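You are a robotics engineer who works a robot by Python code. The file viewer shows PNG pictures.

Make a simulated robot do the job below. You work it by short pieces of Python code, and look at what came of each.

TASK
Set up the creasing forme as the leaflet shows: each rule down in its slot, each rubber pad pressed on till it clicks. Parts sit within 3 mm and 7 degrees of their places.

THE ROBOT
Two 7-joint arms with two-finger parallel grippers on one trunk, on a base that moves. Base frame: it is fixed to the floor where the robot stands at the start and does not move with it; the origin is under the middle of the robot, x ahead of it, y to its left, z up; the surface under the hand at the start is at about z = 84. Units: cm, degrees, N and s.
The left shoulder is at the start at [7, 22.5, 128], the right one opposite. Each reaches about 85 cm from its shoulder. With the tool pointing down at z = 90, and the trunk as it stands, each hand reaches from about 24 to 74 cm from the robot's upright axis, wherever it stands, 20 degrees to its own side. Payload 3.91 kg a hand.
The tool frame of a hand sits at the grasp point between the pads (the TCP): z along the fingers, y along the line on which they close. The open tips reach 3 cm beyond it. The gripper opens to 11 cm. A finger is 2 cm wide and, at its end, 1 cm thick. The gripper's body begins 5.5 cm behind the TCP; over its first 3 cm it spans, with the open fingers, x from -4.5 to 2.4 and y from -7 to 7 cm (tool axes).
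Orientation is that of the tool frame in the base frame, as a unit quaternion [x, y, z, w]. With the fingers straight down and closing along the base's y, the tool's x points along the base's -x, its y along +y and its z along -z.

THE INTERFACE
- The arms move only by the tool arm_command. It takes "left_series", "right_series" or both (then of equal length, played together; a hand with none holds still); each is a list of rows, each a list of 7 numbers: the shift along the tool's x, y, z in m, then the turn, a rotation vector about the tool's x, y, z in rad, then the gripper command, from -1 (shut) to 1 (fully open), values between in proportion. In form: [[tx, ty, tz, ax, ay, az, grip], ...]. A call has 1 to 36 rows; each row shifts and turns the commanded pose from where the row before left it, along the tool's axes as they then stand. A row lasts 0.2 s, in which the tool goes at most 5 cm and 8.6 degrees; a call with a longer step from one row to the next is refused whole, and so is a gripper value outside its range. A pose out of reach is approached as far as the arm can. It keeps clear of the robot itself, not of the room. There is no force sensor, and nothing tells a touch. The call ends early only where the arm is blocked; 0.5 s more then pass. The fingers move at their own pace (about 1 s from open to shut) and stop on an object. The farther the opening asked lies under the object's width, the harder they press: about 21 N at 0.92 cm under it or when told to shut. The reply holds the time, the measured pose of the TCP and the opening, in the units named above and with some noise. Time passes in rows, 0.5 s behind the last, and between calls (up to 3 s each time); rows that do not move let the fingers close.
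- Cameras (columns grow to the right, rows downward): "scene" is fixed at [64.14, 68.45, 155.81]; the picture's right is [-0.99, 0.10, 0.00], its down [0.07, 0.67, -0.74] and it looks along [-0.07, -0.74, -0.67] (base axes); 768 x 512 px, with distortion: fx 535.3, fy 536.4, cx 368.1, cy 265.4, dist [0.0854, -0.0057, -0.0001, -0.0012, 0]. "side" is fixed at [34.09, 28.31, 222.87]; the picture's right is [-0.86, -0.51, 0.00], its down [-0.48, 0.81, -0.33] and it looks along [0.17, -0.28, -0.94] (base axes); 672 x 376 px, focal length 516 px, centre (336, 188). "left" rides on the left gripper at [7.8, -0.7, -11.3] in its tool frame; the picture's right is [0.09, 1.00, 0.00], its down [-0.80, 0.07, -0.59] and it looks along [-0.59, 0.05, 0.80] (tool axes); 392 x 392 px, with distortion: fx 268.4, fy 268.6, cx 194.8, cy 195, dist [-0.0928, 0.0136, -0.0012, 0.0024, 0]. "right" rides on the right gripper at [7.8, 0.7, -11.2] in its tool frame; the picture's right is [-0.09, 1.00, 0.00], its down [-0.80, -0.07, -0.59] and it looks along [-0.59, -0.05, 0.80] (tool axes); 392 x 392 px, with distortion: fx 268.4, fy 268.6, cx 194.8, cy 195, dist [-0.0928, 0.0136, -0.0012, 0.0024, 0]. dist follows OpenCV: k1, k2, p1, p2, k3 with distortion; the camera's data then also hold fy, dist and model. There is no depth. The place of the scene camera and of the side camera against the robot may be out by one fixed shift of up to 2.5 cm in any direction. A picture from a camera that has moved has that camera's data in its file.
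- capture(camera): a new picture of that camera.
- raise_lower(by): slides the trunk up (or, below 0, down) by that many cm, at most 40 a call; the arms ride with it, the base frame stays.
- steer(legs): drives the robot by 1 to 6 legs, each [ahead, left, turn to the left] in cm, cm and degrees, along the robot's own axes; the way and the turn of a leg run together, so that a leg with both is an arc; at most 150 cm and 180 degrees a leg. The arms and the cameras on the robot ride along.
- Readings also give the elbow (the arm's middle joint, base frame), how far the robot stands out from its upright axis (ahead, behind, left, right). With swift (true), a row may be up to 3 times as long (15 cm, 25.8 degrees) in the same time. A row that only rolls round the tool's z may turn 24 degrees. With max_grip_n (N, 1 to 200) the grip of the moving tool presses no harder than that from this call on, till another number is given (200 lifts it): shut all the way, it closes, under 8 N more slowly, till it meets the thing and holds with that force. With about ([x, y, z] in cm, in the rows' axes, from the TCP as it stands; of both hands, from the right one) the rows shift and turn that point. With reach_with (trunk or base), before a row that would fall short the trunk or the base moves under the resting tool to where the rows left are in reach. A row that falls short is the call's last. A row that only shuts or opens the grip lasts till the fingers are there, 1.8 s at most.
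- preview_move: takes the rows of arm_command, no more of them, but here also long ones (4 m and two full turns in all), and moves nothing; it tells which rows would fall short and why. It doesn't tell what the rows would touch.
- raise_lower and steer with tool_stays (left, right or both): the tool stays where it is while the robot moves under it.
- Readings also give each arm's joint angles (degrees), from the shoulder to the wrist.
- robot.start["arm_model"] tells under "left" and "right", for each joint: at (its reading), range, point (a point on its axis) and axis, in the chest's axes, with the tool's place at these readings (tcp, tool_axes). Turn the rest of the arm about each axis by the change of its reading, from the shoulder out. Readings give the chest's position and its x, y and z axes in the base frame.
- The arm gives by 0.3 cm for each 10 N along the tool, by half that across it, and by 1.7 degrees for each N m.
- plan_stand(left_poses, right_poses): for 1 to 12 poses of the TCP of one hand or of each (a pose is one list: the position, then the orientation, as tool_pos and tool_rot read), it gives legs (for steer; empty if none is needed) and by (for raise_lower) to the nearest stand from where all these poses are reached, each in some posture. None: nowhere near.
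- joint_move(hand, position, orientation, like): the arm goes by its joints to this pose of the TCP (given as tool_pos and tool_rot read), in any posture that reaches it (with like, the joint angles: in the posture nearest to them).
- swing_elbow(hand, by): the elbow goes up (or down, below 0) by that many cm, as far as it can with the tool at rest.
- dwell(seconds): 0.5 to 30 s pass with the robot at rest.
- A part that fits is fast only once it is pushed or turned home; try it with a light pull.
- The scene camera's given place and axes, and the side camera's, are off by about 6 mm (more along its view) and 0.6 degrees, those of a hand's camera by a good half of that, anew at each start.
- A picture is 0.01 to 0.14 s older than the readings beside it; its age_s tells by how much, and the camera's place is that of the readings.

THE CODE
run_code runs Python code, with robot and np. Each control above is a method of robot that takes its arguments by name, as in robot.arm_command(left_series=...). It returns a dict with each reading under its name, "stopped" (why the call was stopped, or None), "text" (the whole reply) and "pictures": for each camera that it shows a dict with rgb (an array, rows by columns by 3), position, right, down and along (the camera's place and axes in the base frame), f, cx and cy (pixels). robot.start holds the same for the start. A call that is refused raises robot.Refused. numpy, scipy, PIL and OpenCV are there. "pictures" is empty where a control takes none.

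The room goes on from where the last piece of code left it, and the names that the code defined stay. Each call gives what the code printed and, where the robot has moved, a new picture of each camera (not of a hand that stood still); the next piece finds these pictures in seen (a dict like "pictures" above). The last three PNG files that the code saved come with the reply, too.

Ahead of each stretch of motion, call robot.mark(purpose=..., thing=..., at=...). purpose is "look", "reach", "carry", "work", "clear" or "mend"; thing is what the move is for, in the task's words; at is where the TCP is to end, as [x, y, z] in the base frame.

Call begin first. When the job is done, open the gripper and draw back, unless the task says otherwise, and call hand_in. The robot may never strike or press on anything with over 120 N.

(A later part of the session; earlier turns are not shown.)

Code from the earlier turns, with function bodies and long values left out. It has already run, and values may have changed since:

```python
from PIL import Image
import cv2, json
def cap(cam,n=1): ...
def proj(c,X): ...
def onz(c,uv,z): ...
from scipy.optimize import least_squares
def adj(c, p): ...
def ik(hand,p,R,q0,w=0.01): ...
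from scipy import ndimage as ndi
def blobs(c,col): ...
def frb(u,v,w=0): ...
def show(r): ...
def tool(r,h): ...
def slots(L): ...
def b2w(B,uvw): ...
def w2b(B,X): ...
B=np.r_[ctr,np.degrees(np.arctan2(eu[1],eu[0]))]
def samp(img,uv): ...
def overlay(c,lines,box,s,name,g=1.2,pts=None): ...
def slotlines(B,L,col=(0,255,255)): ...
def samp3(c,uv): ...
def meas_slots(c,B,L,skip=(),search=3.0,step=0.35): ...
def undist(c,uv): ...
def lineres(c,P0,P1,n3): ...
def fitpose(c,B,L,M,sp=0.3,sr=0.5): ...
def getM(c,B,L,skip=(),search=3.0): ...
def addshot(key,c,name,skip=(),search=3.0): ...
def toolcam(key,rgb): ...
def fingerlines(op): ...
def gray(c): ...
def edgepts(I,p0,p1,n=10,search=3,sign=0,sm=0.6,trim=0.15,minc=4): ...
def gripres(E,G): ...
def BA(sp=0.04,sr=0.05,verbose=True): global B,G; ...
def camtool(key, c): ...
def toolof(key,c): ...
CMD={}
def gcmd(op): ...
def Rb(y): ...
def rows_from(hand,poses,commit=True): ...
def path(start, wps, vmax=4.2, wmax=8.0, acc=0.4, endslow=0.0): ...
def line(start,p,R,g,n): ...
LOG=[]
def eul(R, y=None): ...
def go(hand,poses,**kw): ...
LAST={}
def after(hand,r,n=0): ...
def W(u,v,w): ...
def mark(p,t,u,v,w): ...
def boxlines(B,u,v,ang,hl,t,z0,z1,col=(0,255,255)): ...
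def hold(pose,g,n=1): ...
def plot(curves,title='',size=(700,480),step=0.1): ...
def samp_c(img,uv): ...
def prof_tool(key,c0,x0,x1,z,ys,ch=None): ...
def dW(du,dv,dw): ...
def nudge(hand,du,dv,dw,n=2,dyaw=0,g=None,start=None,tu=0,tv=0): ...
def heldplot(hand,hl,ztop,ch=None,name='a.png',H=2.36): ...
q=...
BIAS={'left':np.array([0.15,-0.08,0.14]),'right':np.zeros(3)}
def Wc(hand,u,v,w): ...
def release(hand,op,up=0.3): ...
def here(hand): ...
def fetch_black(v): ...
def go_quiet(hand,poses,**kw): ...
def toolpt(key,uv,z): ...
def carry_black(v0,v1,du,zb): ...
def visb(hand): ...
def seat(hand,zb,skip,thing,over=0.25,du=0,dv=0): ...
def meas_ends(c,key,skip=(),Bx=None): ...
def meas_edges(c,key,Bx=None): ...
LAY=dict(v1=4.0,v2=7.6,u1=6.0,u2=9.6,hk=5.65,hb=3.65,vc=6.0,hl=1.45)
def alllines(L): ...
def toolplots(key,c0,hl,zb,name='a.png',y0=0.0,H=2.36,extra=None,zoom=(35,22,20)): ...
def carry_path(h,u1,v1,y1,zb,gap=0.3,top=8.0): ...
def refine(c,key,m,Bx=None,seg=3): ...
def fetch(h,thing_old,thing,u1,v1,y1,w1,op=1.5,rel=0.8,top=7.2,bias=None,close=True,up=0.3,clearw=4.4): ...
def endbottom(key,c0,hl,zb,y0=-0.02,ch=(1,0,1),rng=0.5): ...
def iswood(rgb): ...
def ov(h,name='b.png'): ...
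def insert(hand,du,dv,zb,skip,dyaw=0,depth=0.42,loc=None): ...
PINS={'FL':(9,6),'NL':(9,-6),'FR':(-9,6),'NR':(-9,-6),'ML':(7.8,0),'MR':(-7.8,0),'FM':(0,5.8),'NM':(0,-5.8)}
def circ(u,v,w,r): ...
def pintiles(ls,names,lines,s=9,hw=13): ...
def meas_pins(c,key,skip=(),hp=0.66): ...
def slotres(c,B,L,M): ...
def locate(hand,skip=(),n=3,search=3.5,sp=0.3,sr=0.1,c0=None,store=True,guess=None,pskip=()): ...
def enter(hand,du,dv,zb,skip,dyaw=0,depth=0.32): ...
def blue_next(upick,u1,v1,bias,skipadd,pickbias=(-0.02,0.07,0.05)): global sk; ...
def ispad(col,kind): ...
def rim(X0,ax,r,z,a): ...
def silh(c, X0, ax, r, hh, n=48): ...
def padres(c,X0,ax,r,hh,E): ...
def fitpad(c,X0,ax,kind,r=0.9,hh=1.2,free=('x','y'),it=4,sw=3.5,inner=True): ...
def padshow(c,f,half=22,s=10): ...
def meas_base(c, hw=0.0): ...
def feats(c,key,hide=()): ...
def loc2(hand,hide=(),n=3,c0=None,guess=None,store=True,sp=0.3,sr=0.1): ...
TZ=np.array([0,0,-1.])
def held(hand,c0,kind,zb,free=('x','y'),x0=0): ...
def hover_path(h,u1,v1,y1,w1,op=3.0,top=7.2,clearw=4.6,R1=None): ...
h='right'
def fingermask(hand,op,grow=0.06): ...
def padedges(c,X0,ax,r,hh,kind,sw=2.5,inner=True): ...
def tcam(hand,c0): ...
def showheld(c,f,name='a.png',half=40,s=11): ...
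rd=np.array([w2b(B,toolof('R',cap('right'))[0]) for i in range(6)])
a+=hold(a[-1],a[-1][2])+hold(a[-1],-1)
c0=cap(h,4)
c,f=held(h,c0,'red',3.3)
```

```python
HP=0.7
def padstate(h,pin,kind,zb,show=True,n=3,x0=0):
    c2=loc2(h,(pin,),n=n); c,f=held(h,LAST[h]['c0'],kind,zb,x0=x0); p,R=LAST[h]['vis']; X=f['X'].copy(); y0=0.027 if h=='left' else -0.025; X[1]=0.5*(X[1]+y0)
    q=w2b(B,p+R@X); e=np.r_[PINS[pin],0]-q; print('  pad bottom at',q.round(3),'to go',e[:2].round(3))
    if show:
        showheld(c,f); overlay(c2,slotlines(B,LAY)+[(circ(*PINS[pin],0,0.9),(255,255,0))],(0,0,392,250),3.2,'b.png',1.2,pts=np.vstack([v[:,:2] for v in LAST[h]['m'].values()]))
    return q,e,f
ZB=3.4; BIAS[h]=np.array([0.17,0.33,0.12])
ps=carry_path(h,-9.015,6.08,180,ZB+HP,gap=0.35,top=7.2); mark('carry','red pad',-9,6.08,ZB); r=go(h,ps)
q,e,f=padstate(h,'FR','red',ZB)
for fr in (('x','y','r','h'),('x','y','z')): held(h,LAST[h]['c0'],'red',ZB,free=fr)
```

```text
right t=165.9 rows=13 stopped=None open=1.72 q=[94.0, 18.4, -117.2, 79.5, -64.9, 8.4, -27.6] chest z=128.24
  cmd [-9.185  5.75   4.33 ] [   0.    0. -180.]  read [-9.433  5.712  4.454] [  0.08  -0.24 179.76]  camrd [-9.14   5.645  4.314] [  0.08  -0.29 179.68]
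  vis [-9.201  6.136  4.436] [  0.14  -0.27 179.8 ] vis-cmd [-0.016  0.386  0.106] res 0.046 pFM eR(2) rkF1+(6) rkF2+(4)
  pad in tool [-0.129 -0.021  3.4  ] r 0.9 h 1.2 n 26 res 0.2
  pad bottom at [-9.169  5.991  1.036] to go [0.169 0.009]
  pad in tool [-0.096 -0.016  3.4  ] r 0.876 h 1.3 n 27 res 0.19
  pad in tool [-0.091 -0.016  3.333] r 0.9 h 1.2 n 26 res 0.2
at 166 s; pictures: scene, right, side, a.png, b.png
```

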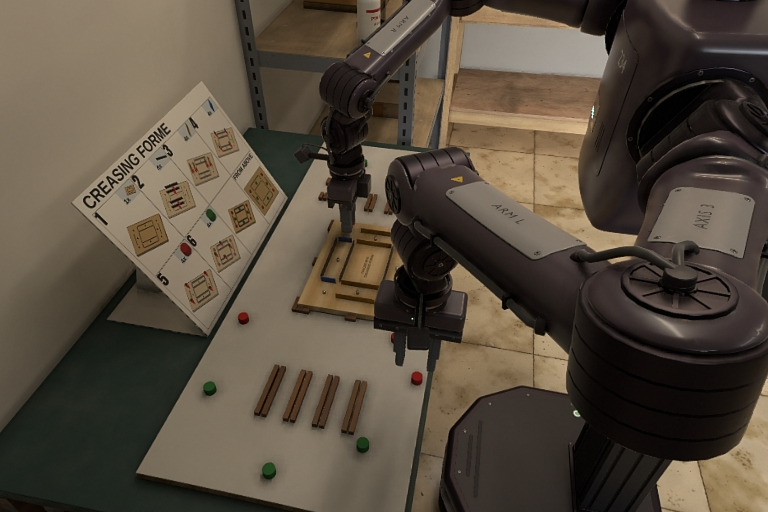

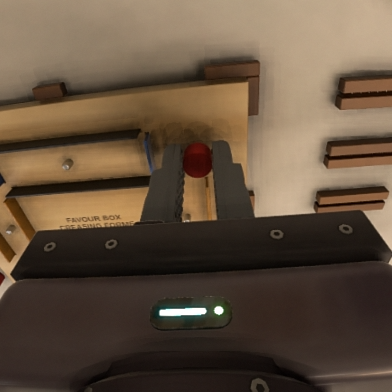

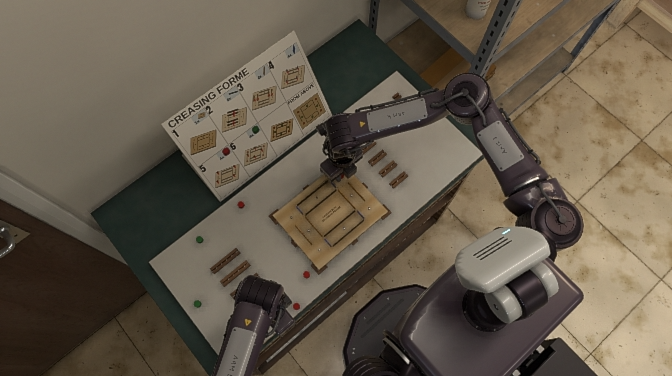

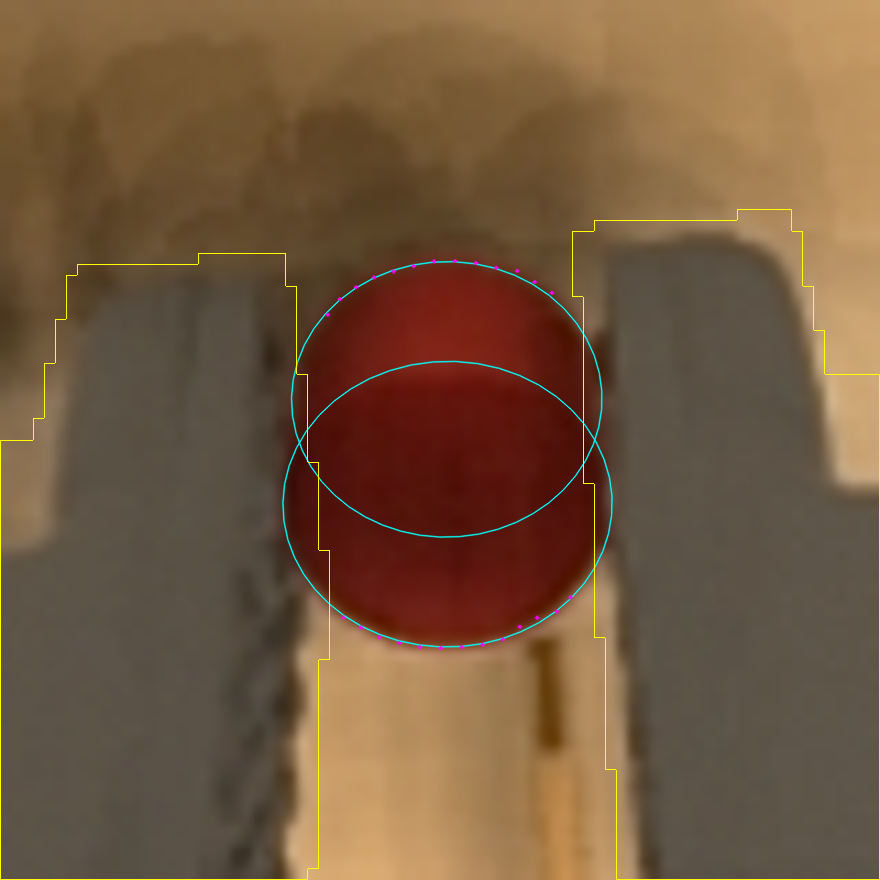

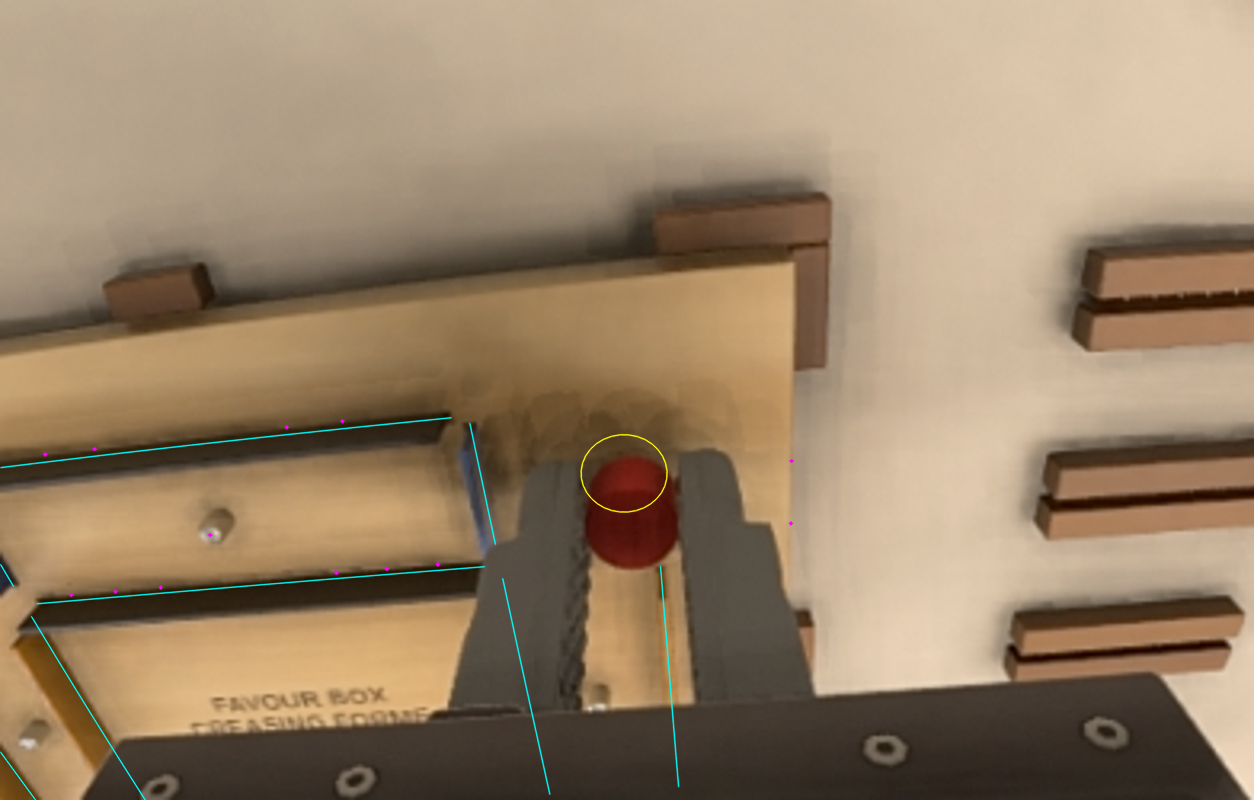

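```python
PR,PH=0.88,1.28
a=nudge(h,0.15,-0.005,-0.27,1); a+=hold(a[-1],-1); r=go(h,a)
q,e,f=padstate(h,'FR','red',ZB,x0=-0.1)
```

```text
right t=166.4 rows=2 stopped=None open=1.72 q=[93.6, 18.0, -117.3, 79.1, -64.7, 8.3, -27.6] chest z=128.24
  cmd [-9.035  5.745  4.06 ] [   0.    0. -180.]  read [-9.217  5.724  4.154] [  0.17  -0.38 179.76]  camrd [-9.058  5.751  4.107] [  0.15  -0.37 179.71]
  vis [-9.04   6.08   4.103] [  0.16  -0.34 179.78] vis-cmd [-0.005  0.335  0.043] res 0.06 pFM eR(2) rkF1+(6) rkF2+(4)
  pad in tool [-0.11  -0.015  3.4  ] r 0.88 h 1.28 n 27 res 0.09
  pad bottom at [-9.01   5.95   0.704] to go [0.01 0.05]
at 166 s; pictures: scene, side, a.png, b.png
```

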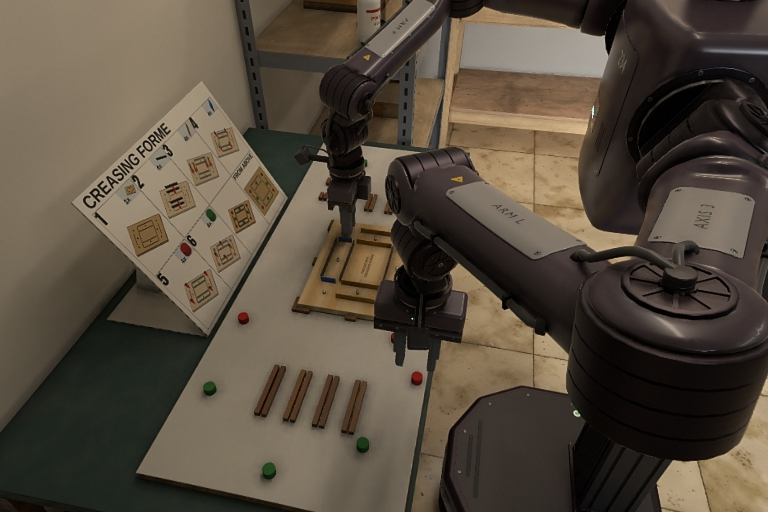

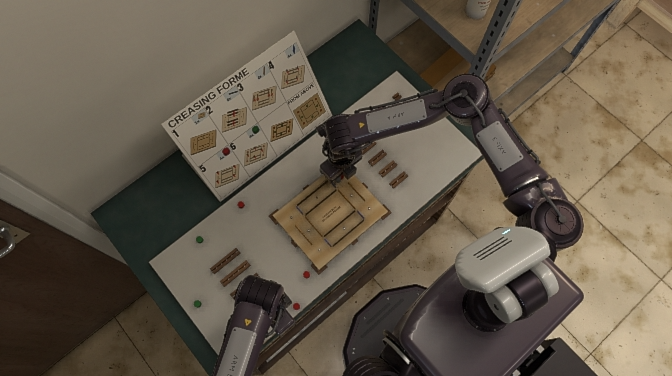

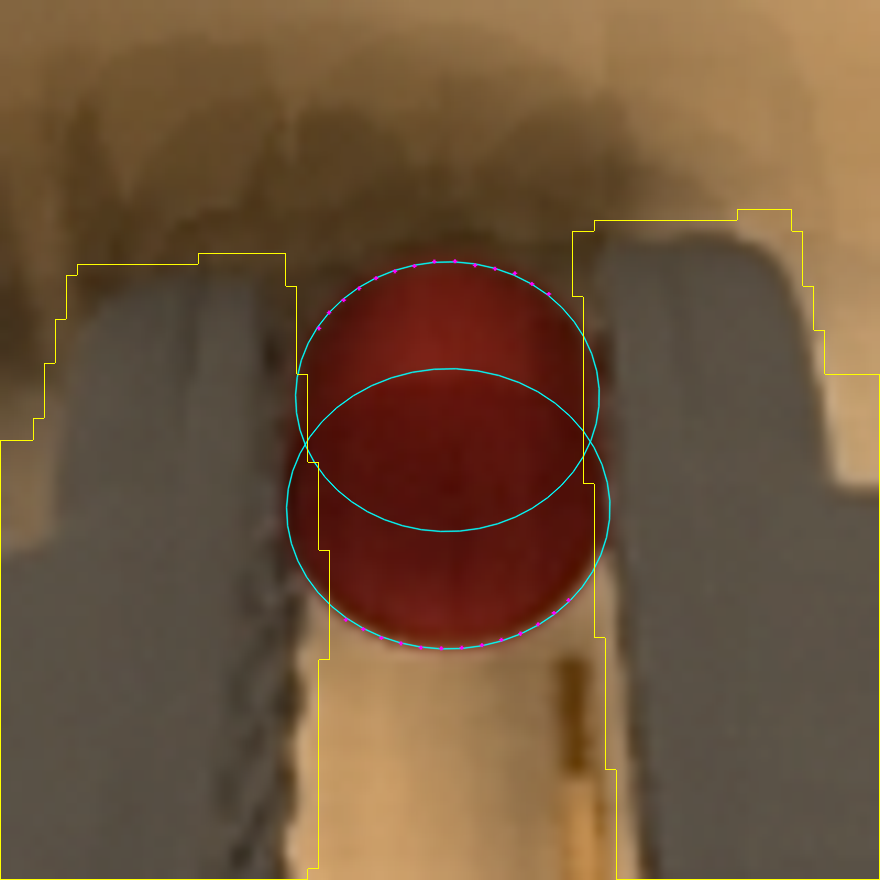

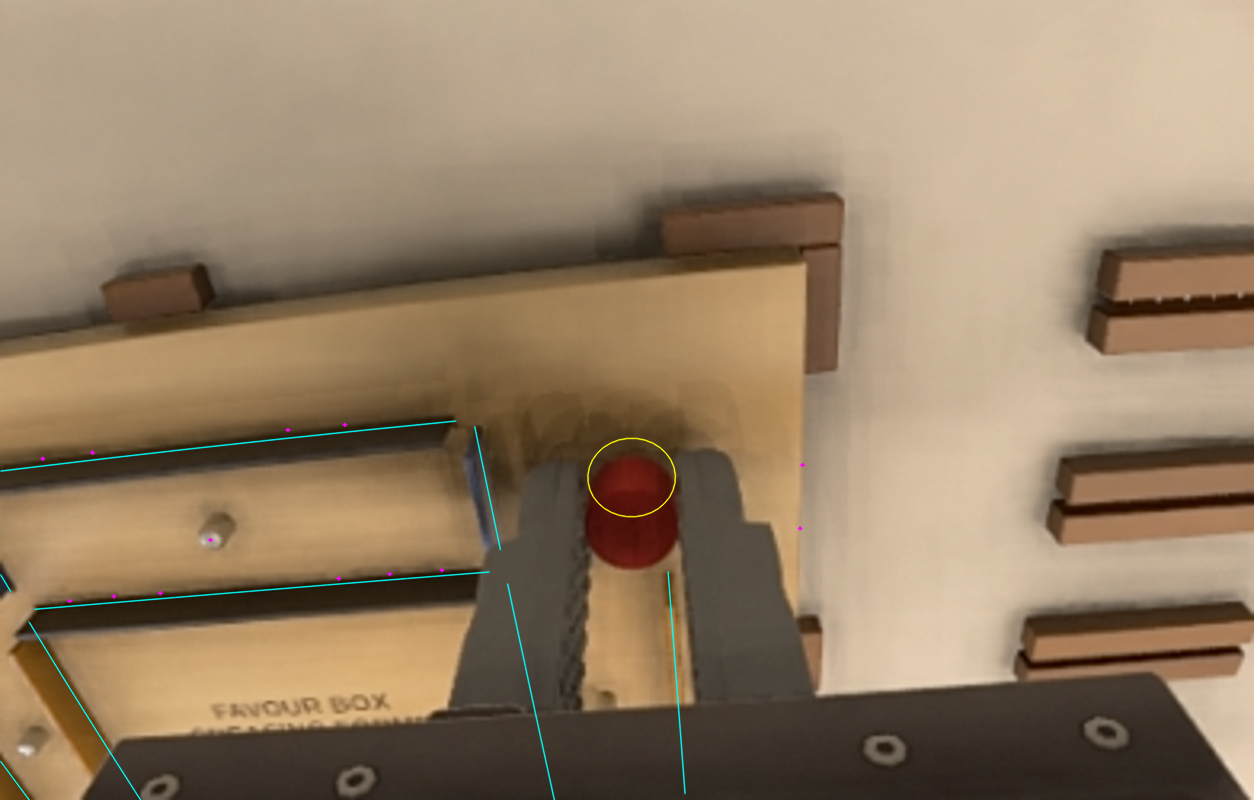

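```python
mark('work','red pad',-9,6.1,ZB)
a=nudge(h,0.01,0.03,-0.15,1); a+=nudge(h,0,0,-0.7,3,start=a[-1]); r=go(h,a)
q,e,f=padstate(h,'FR','red',ZB,x0=-0.1)
```

```text
right t=167.7 rows=4 stopped=None open=1.71 q=[92.7, 17.6, -117.6, 78.1, -64.0, 7.9, -27.9] chest z=128.23
  cmd [-9.025  5.775  3.21 ] [   0.    0. -180.]  read [-9.1    5.758  3.344] [  0.08  -0.24 179.76]  camrd [-9.069  5.771  3.258] [  0.19  -0.38 179.82]
  vis [-9.009  6.105  3.287] [  0.16  -0.37 179.79] vis-cmd [0.016 0.33  0.077] res 0.036 pFM eR(2) rkF1+(6) rkF2+(3)
  pad in tool [-0.053  0.037  3.4  ] r 0.88 h 1.28 n 39 res 0.69
  pad bottom at [-9.005  6.029 -0.113] to go [ 0.005 -0.029]
at 168 s; pictures: scene, right, side, a.png, b.png
```

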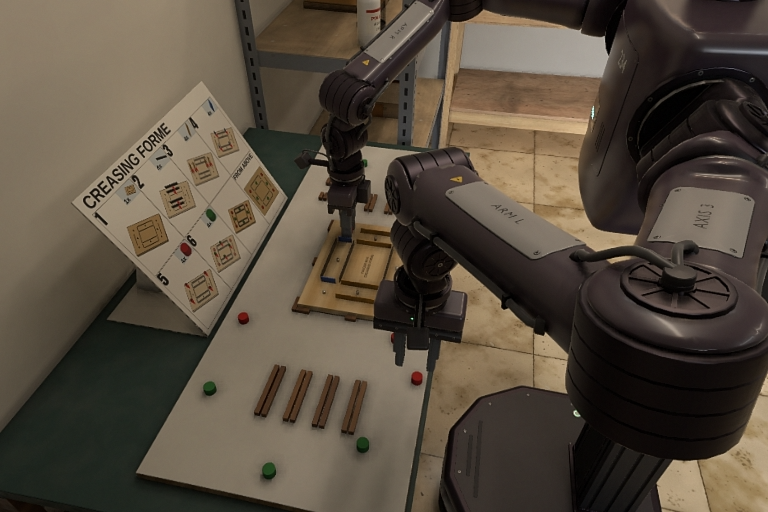

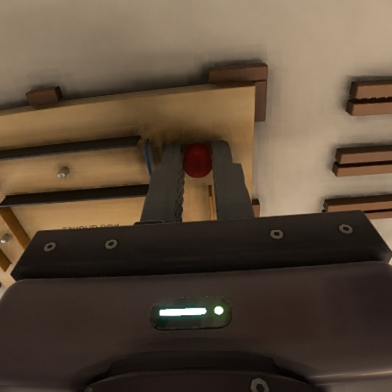

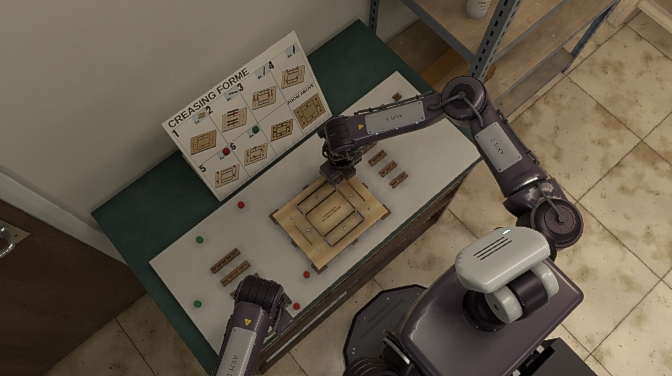

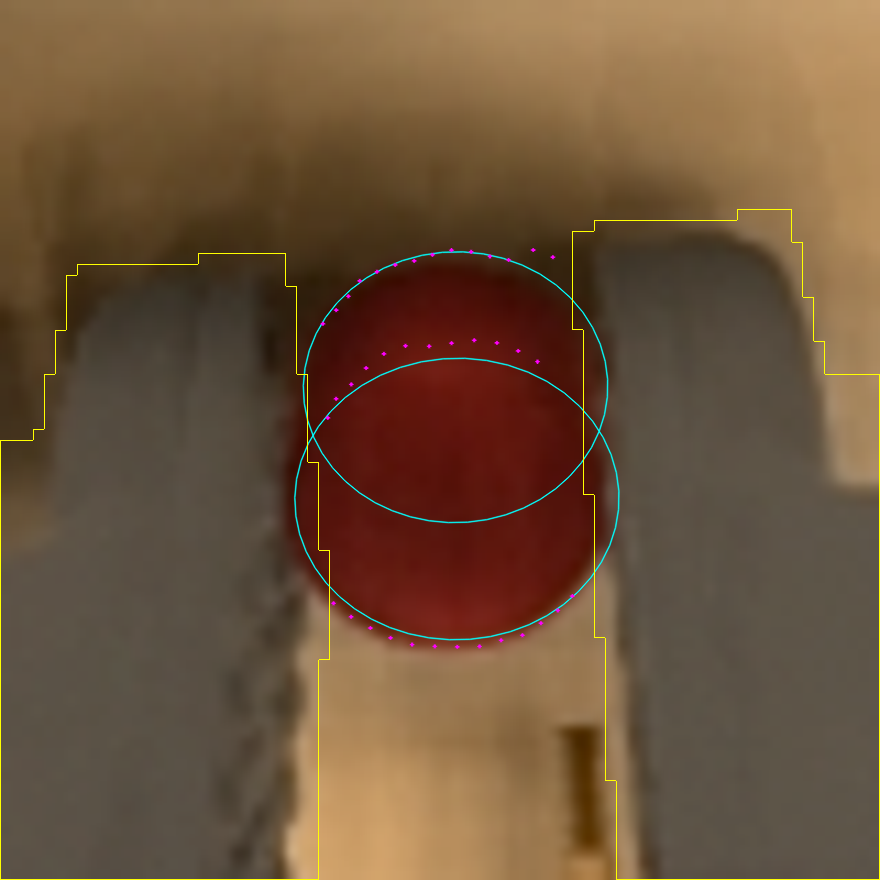

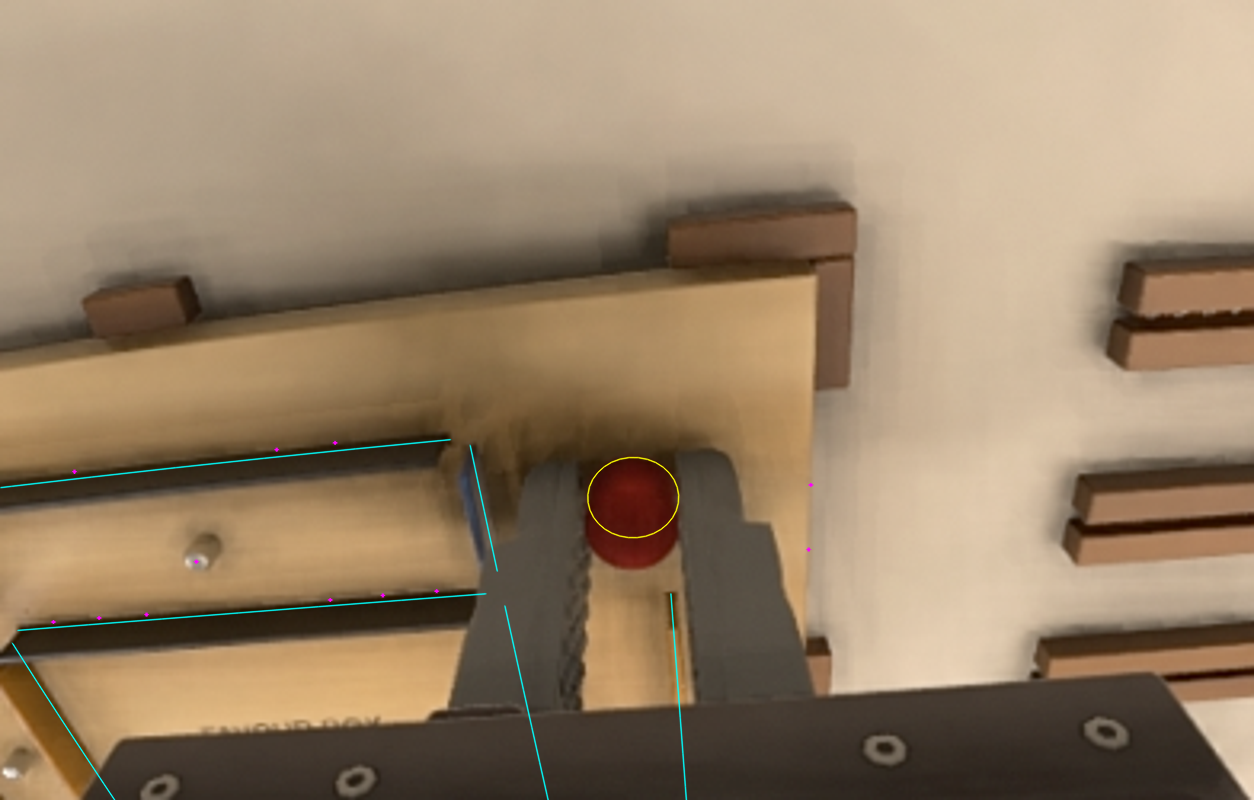

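```python
_pe=padedges
def padedges(c,X0,ax,r,hh,kind,sw=2.5,inner=True):
    E=_pe(c,X0,ax,r,hh,kind,sw,inner and not c.get('back'))
    return E[E[:,1]==1] if c.get('back')=='only' else E
def backx(h,kind,zb,x0=0,c0=None):
    c=tcam(h,c0 or LAST[h]['c0']); c['back']='only'; f=fitpad(c,[x0,0.027 if h=='left' else -0.025,zb],TZ,kind,PR,PH,free=('x',),it=5,sw=4); return c,f
for l in LOG[-3:]: print(round(backx(h,'red',ZB,-0.1,l[1]['c0'])[1]['X'][0],3))
r=go(h,nudge(h,0,0,-0.5,2)); loc2(h,('FR',)); c,f=backx(h,'red',ZB,-0.1); print(f['X'].round(3)); showheld(c,f)
```

```text
-0.104
-0.11
-0.113
right t=168.2 rows=2 stopped=None open=1.71 q=[92.5, 17.4, -117.6, 77.9, -64.0, 7.7, -28.0] chest z=128.24
  cmd [-9.025  5.775  2.71 ] [   0.    0. -180.]  read [-9.091  5.755  3.334] [  0.     0.   179.76]  camrd [-9.087  5.825  3.183] [ -0.04  -0.   179.65]
  vis [-8.992  6.098  3.287] [ -0.03  -0.   179.69] vis-cmd [0.033 0.323 0.577] res 0.045 pFM eR(2) rkF1+(6) rkF2+(3)
[-0.113 -0.025  3.4  ]
at 168 s; pictures: scene, side, a.png
```

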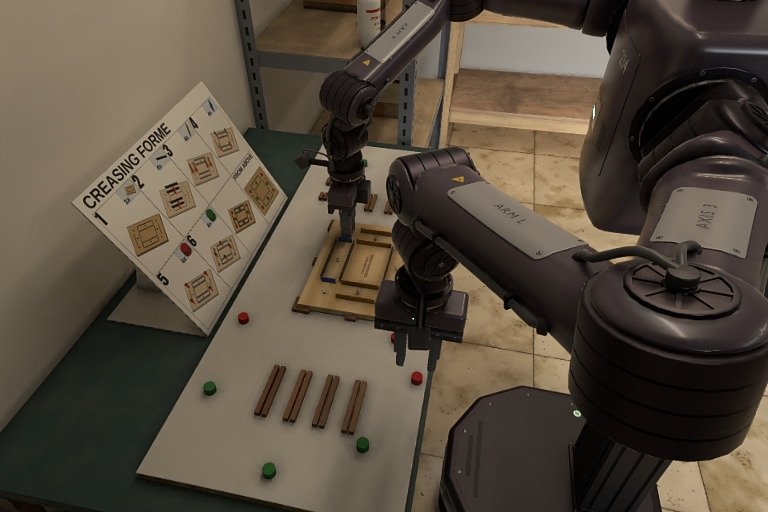

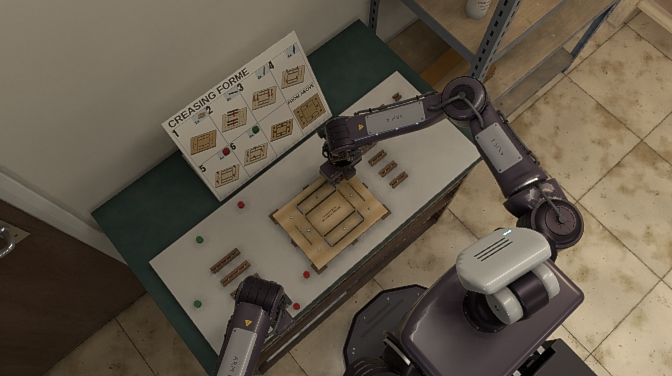

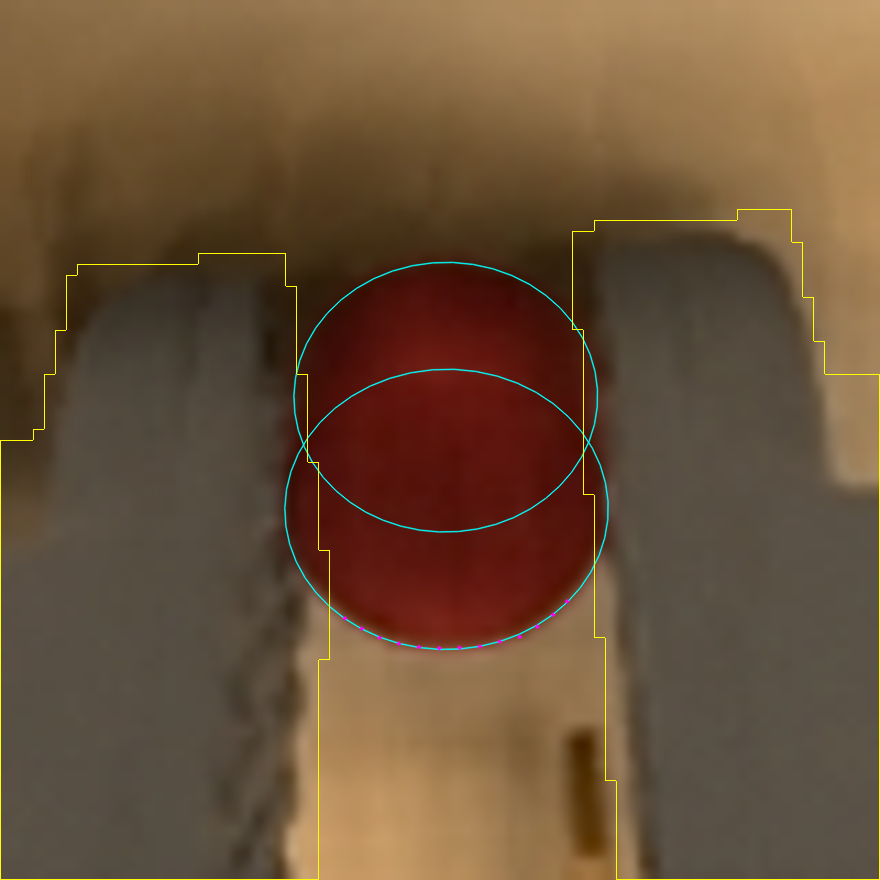

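```python
r=go(h,nudge(h,0,0,0.73,2)); loc2(h,('FR',)); c,f=backx(h,'red',ZB,-0.1); print(f['X'].round(3))
```

```text
right t=169.1 rows=2 stopped=None open=1.71 q=[92.9, 17.9, -117.4, 78.6, -64.2, 7.8, -27.8] chest z=128.21
  cmd [-9.025  5.775  3.44 ] [   0.    0. -180.]  read [-9.312  5.724  3.534] [  0.21  -0.15 179.76]  camrd [-9.053  5.787  3.458] [  0.19  -0.3  179.7 ]
  vis [-9.02   6.067  3.483] [  0.19  -0.3  179.74] vis-cmd [0.005 0.292 0.043] res 0.046 pFM eR(2) rkF1+(6) rkF2+(3)
[-0.112 -0.025  3.4  ]
at 169 s; pictures: scene, side
```

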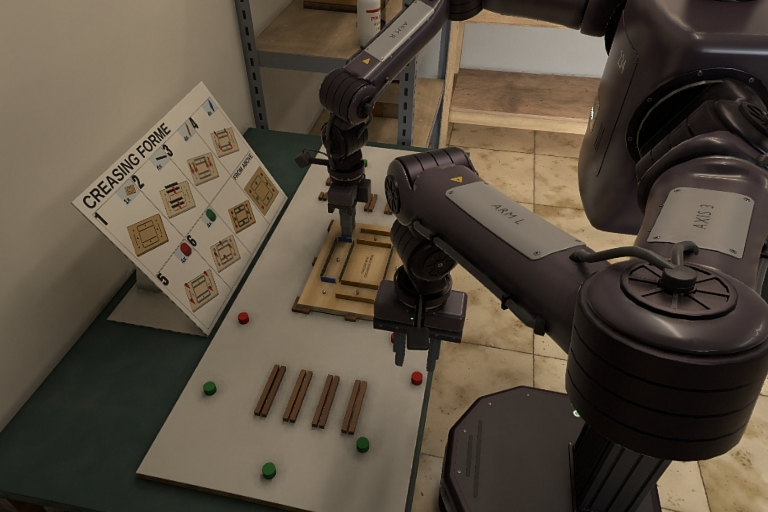

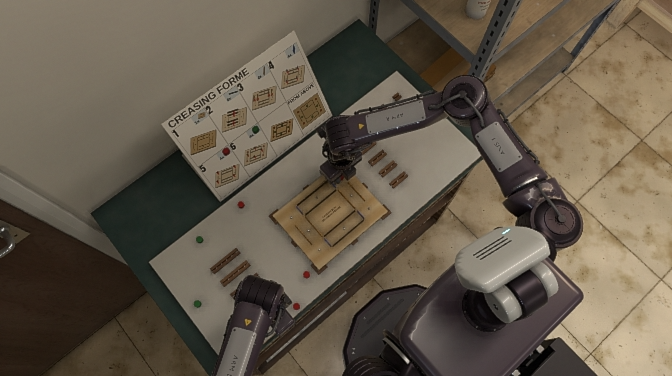

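```python
a=nudge(h,0,0,0.75,2); a+=hold(a[-1],-1); a+=nudge(h,0,0,-0.95,3,start=a[-1]); a+=nudge(h,0,0,-0.85,3,start=a[-1]); a+=hold(a[-1],-1)
r=go(h,a); print(r['text']); loc2(h,('FR',)); c,f=backx(h,'red',ZB,-0.1); print(f['X'].round(3)); showheld(c,f)
```

```text
right t=171.1 rows=10 stopped=None open=1.71 q=[92.3, 17.2, -117.4, 77.2, -64.2, 7.9, -28.3] chest z=128.23
  cmd [-9.025  5.775  2.39 ] [   0.    0. -180.]  read [-9.005  5.884  3.274] [ -0.15  -0.21 179.64]  camrd [-9.108  5.805  3.244] [  0.04  -0.15 179.71]
time_s: 171.1
left_tool_pos: [54.83, 23.05, 99.51]
left_tool_rot: [0.812, 0.584, 0.001, 0.0]
left_opening: 3.26
left_joint angles: [117.1, 72.1, -125.2, 133.6, -77.8, -0.7, 58.9]
left_elbow: [46.73, 49.94, 131.89]
right_tool_pos: [61.57, -18.09, 89.97]
right_tool_rot: [0.986, -0.165, -0.002, 0.001]
right_opening: 1.71
right_joint angles: [92.3, 17.2, -117.4, 77.2, -64.2, 7.9, -28.3]
right_elbow: [38.8, -32.29, 128.5]
right joints allow a turn about the tool's z of: [210.0, -160.0]
trunk travel left (down, up): [-77.5, 16.5]
robot x, y, heading: [14.75, 7.33, -18.4]
stands out: [63.1, 26.5, 58.0, 37.5]
chest position: [14.65, 7.46, 128.23]
chest axes: [[0.9478, -0.3188, -0.0013], [0.3188, 0.9478, -0.0011], [0.0016, 0.0006, 1.0]]
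  vis [-8.999  6.089  3.28 ] [  0.01  -0.15 179.67] vis-cmd [0.026 0.314 0.89 ] res 0.037 pFM eR(2) rkF1+(6) rkF2+(3)
[-0.109 -0.025  3.4  ]
at 171 s; pictures: scene, side, a.png
```

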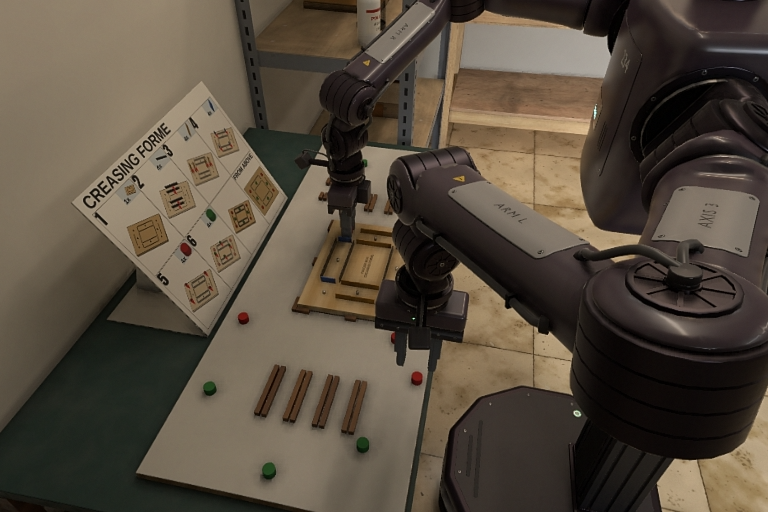

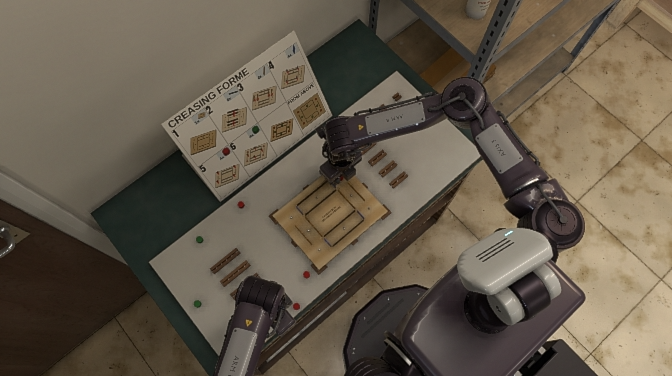

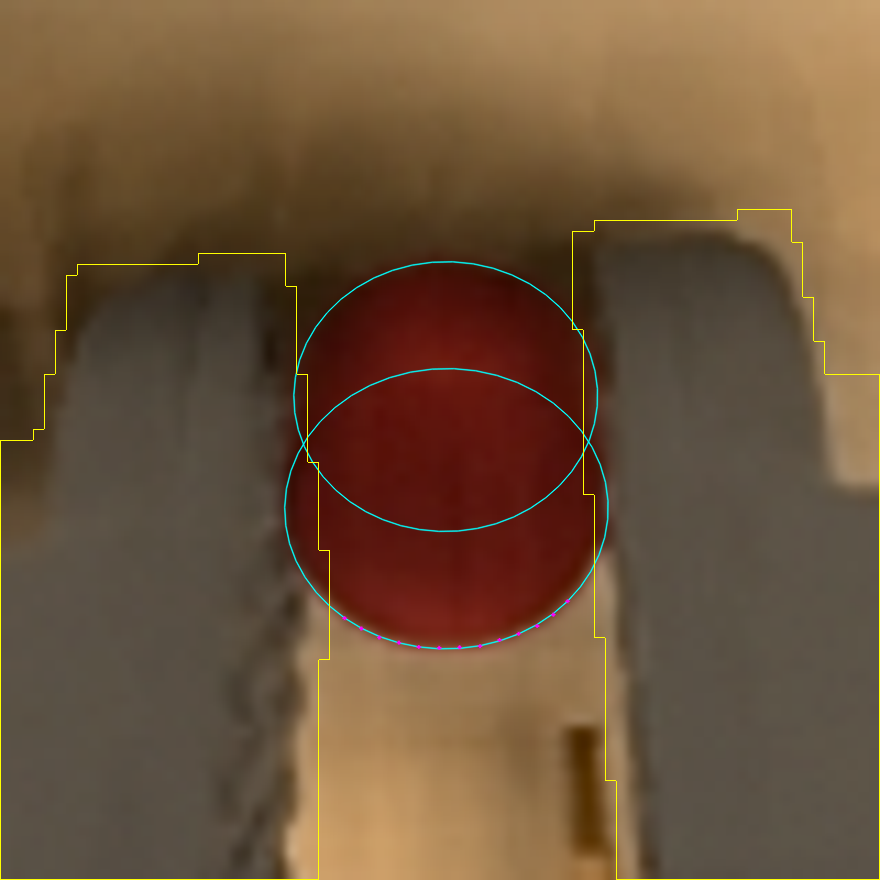

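```python
go_quiet(h,nudge(h,0,0,0.82,2))
a=hold(CMD[h],-1,3); a+=nudge(h,0,0,0.45,3,start=a[-1]); r=go(h,a,max_grip_n=1)
loc2(h,('FR',)); c,f=backx(h,'red',ZB,-0.1); print(f['X'].round(3)); showheld(c,f)
```

```text
(t 171.8 open 1.71 stopped None [-9.    5.91  3.28] )
right t=173.2 rows=6 stopped=None open=1.78 q=[93.0, 18.1, -117.0, 78.9, -64.6, 7.5, -27.8] chest z=128.14
  cmd [-9.025  5.775  3.66 ] [   0.    0. -180.]  read [-9.204  5.951  3.784] [  0.02   0.11 179.77]  camrd [-9.021  5.711  3.728] [  0.05  -0.02 179.8 ]
  vis [-9.026  6.065  3.699] [  0.01   0.   179.8 ] vis-cmd [-0.001  0.29   0.039] res 0.102 pFM eR(2) rkF1+(6) rkF2+(4)
[-0.111 -0.025  3.4  ]
at 173 s; pictures: scene, right, side, a.png
```

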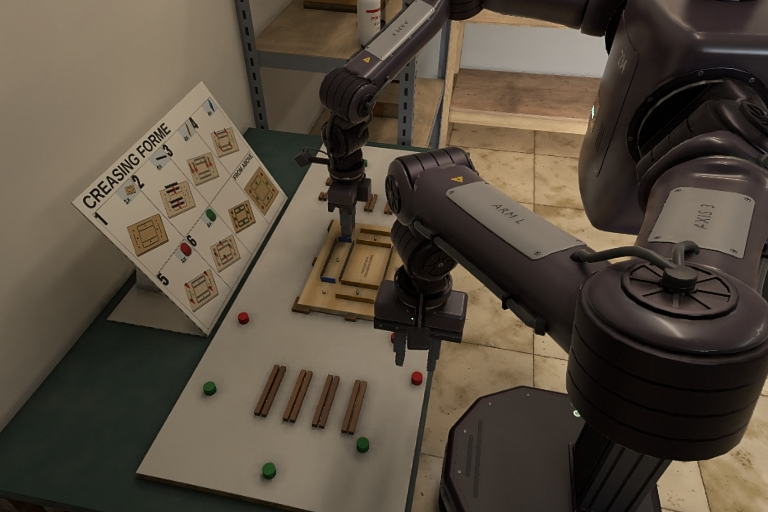

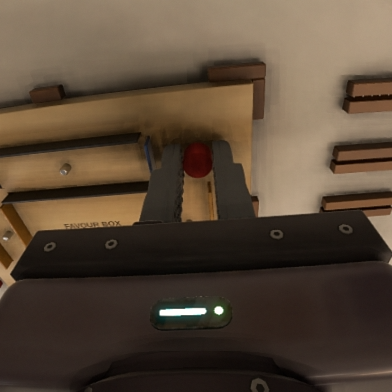

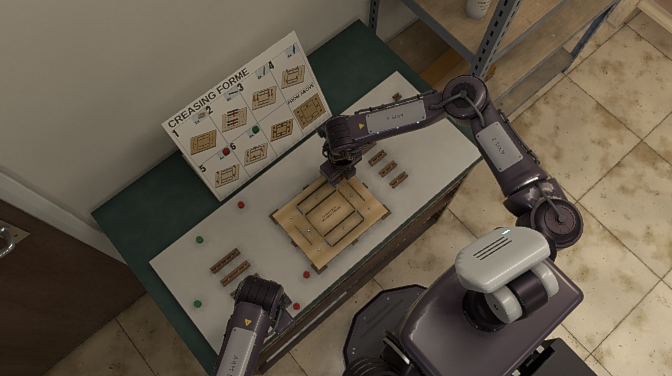

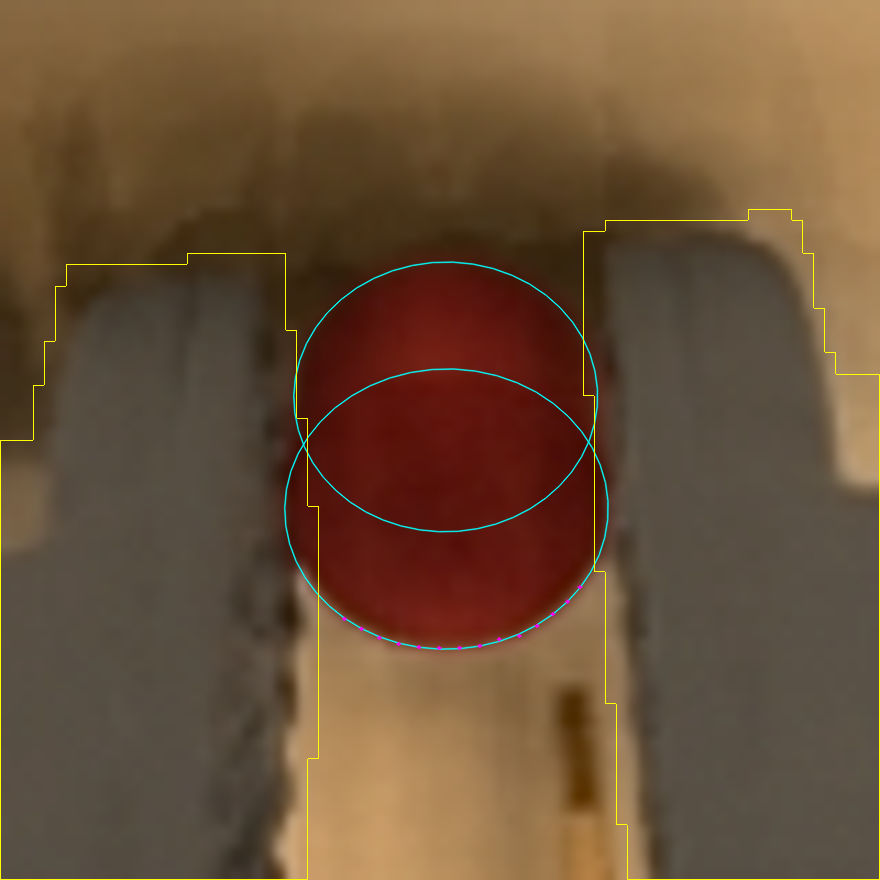

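```python
a=nudge(h,0,0,0.55,2); a+=hold(a[-1],-1); a+=nudge(h,0,0,-0.53,2,start=a[-1]); r=go(h,a,max_grip_n=200); loc2(h,('FR',),n=2)
prof=[(w2b(B,CMD[h][0])[2],visb(h)[2])]
for i in range(5):
    r=go(h,nudge(h,0,0,-0.115,1)); loc2(h,('FR',),n=2); prof.append((w2b(B,CMD[h][0])[2],visb(h)[2])); print('   x',backx(h,'red',ZB,-0.1)[1]['X'][0].round(3))
for c_,v_ in prof: print(round(c_,3),round(v_,3),round(v_-c_,3))
```

```text
right t=174.5 rows=5 stopped=None open=1.71 q=[93.0, 18.0, -116.8, 78.7, -64.9, 7.6, -27.9] chest z=128.14
  cmd [-9.025  5.775  3.68 ] [   0.    0. -180.]  read [-9.087  5.859  3.874] [ -0.11   0.02 179.77]  camrd [-8.947  5.806  3.813] [  0.    -0.14 179.64]
  vis [-8.966  6.06   3.909] [  0.01  -0.13 179.66] vis-cmd [0.059 0.285 0.229] res 0.065 pFM eR(2) rkF1+(6) rkF2+(4)
right t=174.9 rows=1 stopped=None open=1.71 q=[92.9, 17.8, -116.9, 78.5, -64.8, 7.6, -28.0] chest z=128.15
  cmd [-9.025  5.775  3.565] [   0.    0. -180.]  read [-9.052  5.869  3.824] [  0.     0.   179.77]  camrd [-8.914  5.82   3.76 ] [  0.01  -0.12 179.67]
  vis [-8.958  6.114  3.811] [  0.03  -0.1  179.74] vis-cmd [0.067 0.339 0.246] res 0.09 pFM eR(2) rkF1+(6) rkF2+(4)
   x -0.11
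right t=175.5 rows=1 stopped=None open=1.71 q=[92.7, 17.7, -117.0, 78.3, -64.6, 7.5, -28.0] chest z=128.15
  cmd [-9.025  5.775  3.45 ] [   0.    0. -180.]  read [-9.049  5.878  3.454] [ -0.11   0.02 179.77]  camrd [-9.162  5.869  3.482] [ -0.02  -0.14 179.79]
  vis [-9.012  6.144  3.58 ] [ -0.    -0.15 179.85] vis-cmd [0.013 0.369 0.13 ] res 0.064 pFM eR(2) rkF1+(6) rkF2+(4)
   x -0.111
right t=175.9 rows=1 stopped=None open=1.71 q=[92.5, 17.7, -117.0, 78.4, -64.5, 7.2, -27.9] chest z=128.15
  cmd [-9.025  5.775  3.335] [   0.    0. -180.]  read [-9.157  5.777  3.414] [ -0.11   0.02 179.77]  camrd [-8.963  5.726  3.425] [  0.04  -0.08 179.74]
  vis [-8.969  6.083  3.444] [  0.03  -0.09 179.75] vis-cmd [0.056 0.308 0.109] res 0.043 pFM eR(2) rkF1+(6) rkF2+(3)
   x -0.11
right t=176.5 rows=1 stopped=None open=1.71 q=[92.3, 17.6, -117.0, 78.1, -64.4, 7.3, -28.0] chest z=128.15
  cmd [-9.025  5.775  3.22 ] [   0.    0. -180.]  read [-9.119  5.733  3.274] [ -0.11   0.02 179.77]  camrd [-9.033  5.81   3.282] [  0.03  -0.2  179.73]
  vis [-8.998  6.087  3.285] [  0.03  -0.2  179.71] vis-cmd [0.027 0.312 0.065] res 0.056 pFM eR(2) rkF1+(6) rkF2+(3)
   x -0.107
right t=176.9 rows=1 stopped=None open=1.71 q=[92.3, 17.6, -117.0, 78.1, -64.4, 7.3, -28.0] chest z=128.15
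  cmd [-9.025  5.775  3.105] [   0.    0. -180.]  read [-9.119  5.733  3.264] [  0.     0.   179.77]  camrd [-9.034  5.807  3.27 ] [  0.09  -0.18 179.73]
  vis [-9.011  6.088  3.273] [  0.05  -0.17 179.69] vis-cmd [0.014 0.313 0.168] res 0.052 pFM eR(2) rkF1+(6) rkF2+(3)
   x -0.11
3.68 3.909 0.229
3.565 3.811 0.246
3.45 3.58 0.13
3.335 3.444 0.109
3.22 3.285 0.065
3.105 3.273 0.168
at 177 s; pictures: scene, right, side
```

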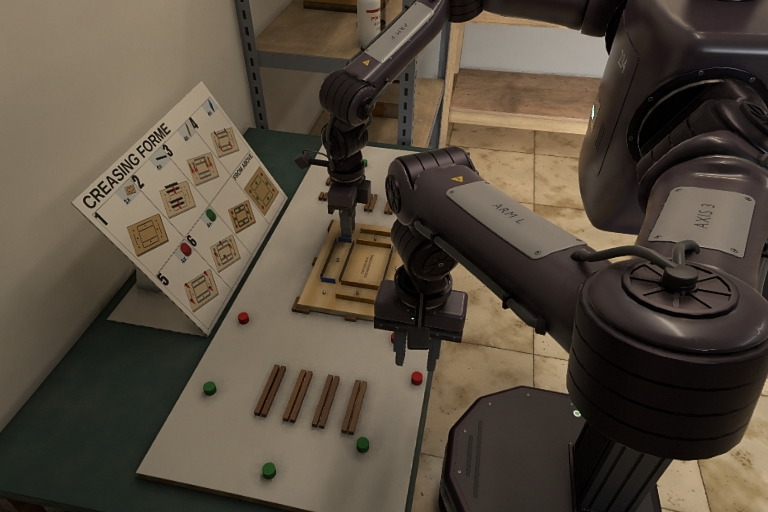

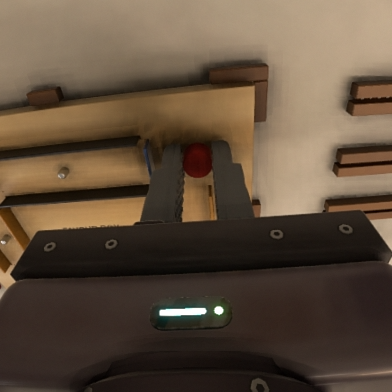

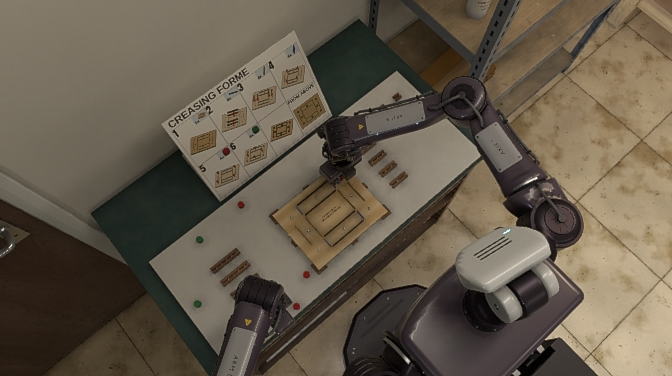

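```python
Ls=[l for hh,l in LOG if 'c2' in l and l['r']['time_s']>165]
ref=Ls[-1]; cr=ref['c2']; g8=lambda c:np.clip(c['f32']@np.array([.3,.59,.11])*1.5,0,255).astype(np.uint8)
mk=(~ndi.binary_dilation(fingermask('right',1.8),iterations=9)).astype(np.uint8); mk[120:215,140:250]=0
pts=cv2.goodFeaturesToTrack(g8(ref['c0']),80,0.03,6,mask=mk).reshape(-1,2)
def place(uv):
    X=onz(cr,uv[None],B[2]+0.3)[0]; b=w2b(B,X)
    return X if abs(b[0])<12.3 and abs(b[1])<9.8 else onz(cr,uv[None],B[2]-0.9)[0]
X3=np.array([place(p) for p in pts]); print(len(pts))
for l in Ls:
    g=proj(l['c2'],X3).astype(np.float32)
    p1,st,er=cv2.calcOpticalFlowPyrLK(g8(ref['c0']),g8(l['c0']),pts.astype(np.float32),g.copy(),winSize=(9,9),maxLevel=0,flags=cv2.OPTFLOW_USE_INITIAL_FLOW,criteria=(3,50,0.001))
    ok=(st.ravel()==1)&(np.linalg.norm(p1-g,axis=1)<2)&(p1.min(1)>5)&(p1.max(1)<386)
    so=least_squares(lambda p:np.r_[(proj(adj(l['c2'],p),X3[ok])-p1[ok]).ravel()/0.15,p[3:]/0.1],np.zeros(6),loss='soft_l1'); c3=adj(l['c2'],so.x); p,R=camtool('R',c3)
    cw=w2b(B,l['cmd'][0]); print(l['r']['time_s'],'cmd',cw.round(3),'trk',w2b(B,p).round(3),eul(R).round(2),'give',round(w2b(B,p)[2]-cw[2],3),'n',ok.sum(),'res',np.std(so.fun[:-3]*0.15).round(2),'age',l['c0'].get('age_s'))
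```

```text
37
165.9 cmd [-9.185  5.75   4.33 ] trk [-9.254  6.123  4.449] [  0.12  -0.45 179.69] give 0.119 n 31 res 0.31 age 0.114
166.4 cmd [-9.035  5.745  4.06 ] trk [-9.097  6.082  4.12 ] [  0.11  -0.51 179.7 ] give 0.06 n 35 res 0.38 age 0.114
167.7 cmd [-9.025  5.775  3.21 ] trk [-9.043  6.094  3.281] [  0.05  -0.5  179.75] give 0.071 n 34 res 0.34 age 0.131
168.2 cmd [-9.025  5.775  2.71 ] trk [-9.029  6.115  3.271] [ -0.01  -0.41 179.68] give 0.561 n 35 res 0.31 age 0.115
169.1 cmd [-9.025  5.775  3.44 ] trk [-9.06   6.074  3.492] [  0.18  -0.55 179.7 ] give 0.052 n 33 res 0.39 age 0.133
171.1 cmd [-9.025  5.775  2.39 ] trk [-9.021  6.094  3.266] [ -0.11  -0.26 179.71] give 0.876 n 35 res 0.33 age 0.117
173.2 cmd [-9.025  5.775  3.66 ] trk [-9.059  6.076  3.693] [  0.04  -0.16 179.76] give 0.033 n 34 res 0.36 age 0.119
174.5 cmd [-9.025  5.775  3.68 ] trk [-8.993  6.085  3.919] [  0.03  -0.2  179.77] give 0.239 n 32 res 0.37 age 0.12
174.9 cmd [-9.025  5.775  3.565] trk [-8.975  6.124  3.823] [ -0.04  -0.11 179.79] give 0.258 n 36 res 0.32 age 0.12
175.5 cmd [-9.025  5.775  3.45 ] trk [-9.036  6.136  3.569] [ -0.06  -0.26 179.77] give 0.119 n 34 res 0.3 age 0.137
175.9 cmd [-9.025  5.775  3.335] trk [-8.967  6.083  3.443] [ -0.17  -0.12 179.79] give 0.108 n 34 res 0.32 age 0.121
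176.5 cmd [-9.025  5.775  3.22 ] trk [-9.015  6.08   3.306] [  0.05  -0.07 179.64] give 0.086 n 31 res 0.28 age 0.121
176.9 cmd [-9.025  5.775  3.105] trk [-9.011  6.088  3.273] [  0.05  -0.17 179.69] give 0.168 n 35 res 0.0 age 0.122
at 177 s; pictures: none, as the robot has not moved
```

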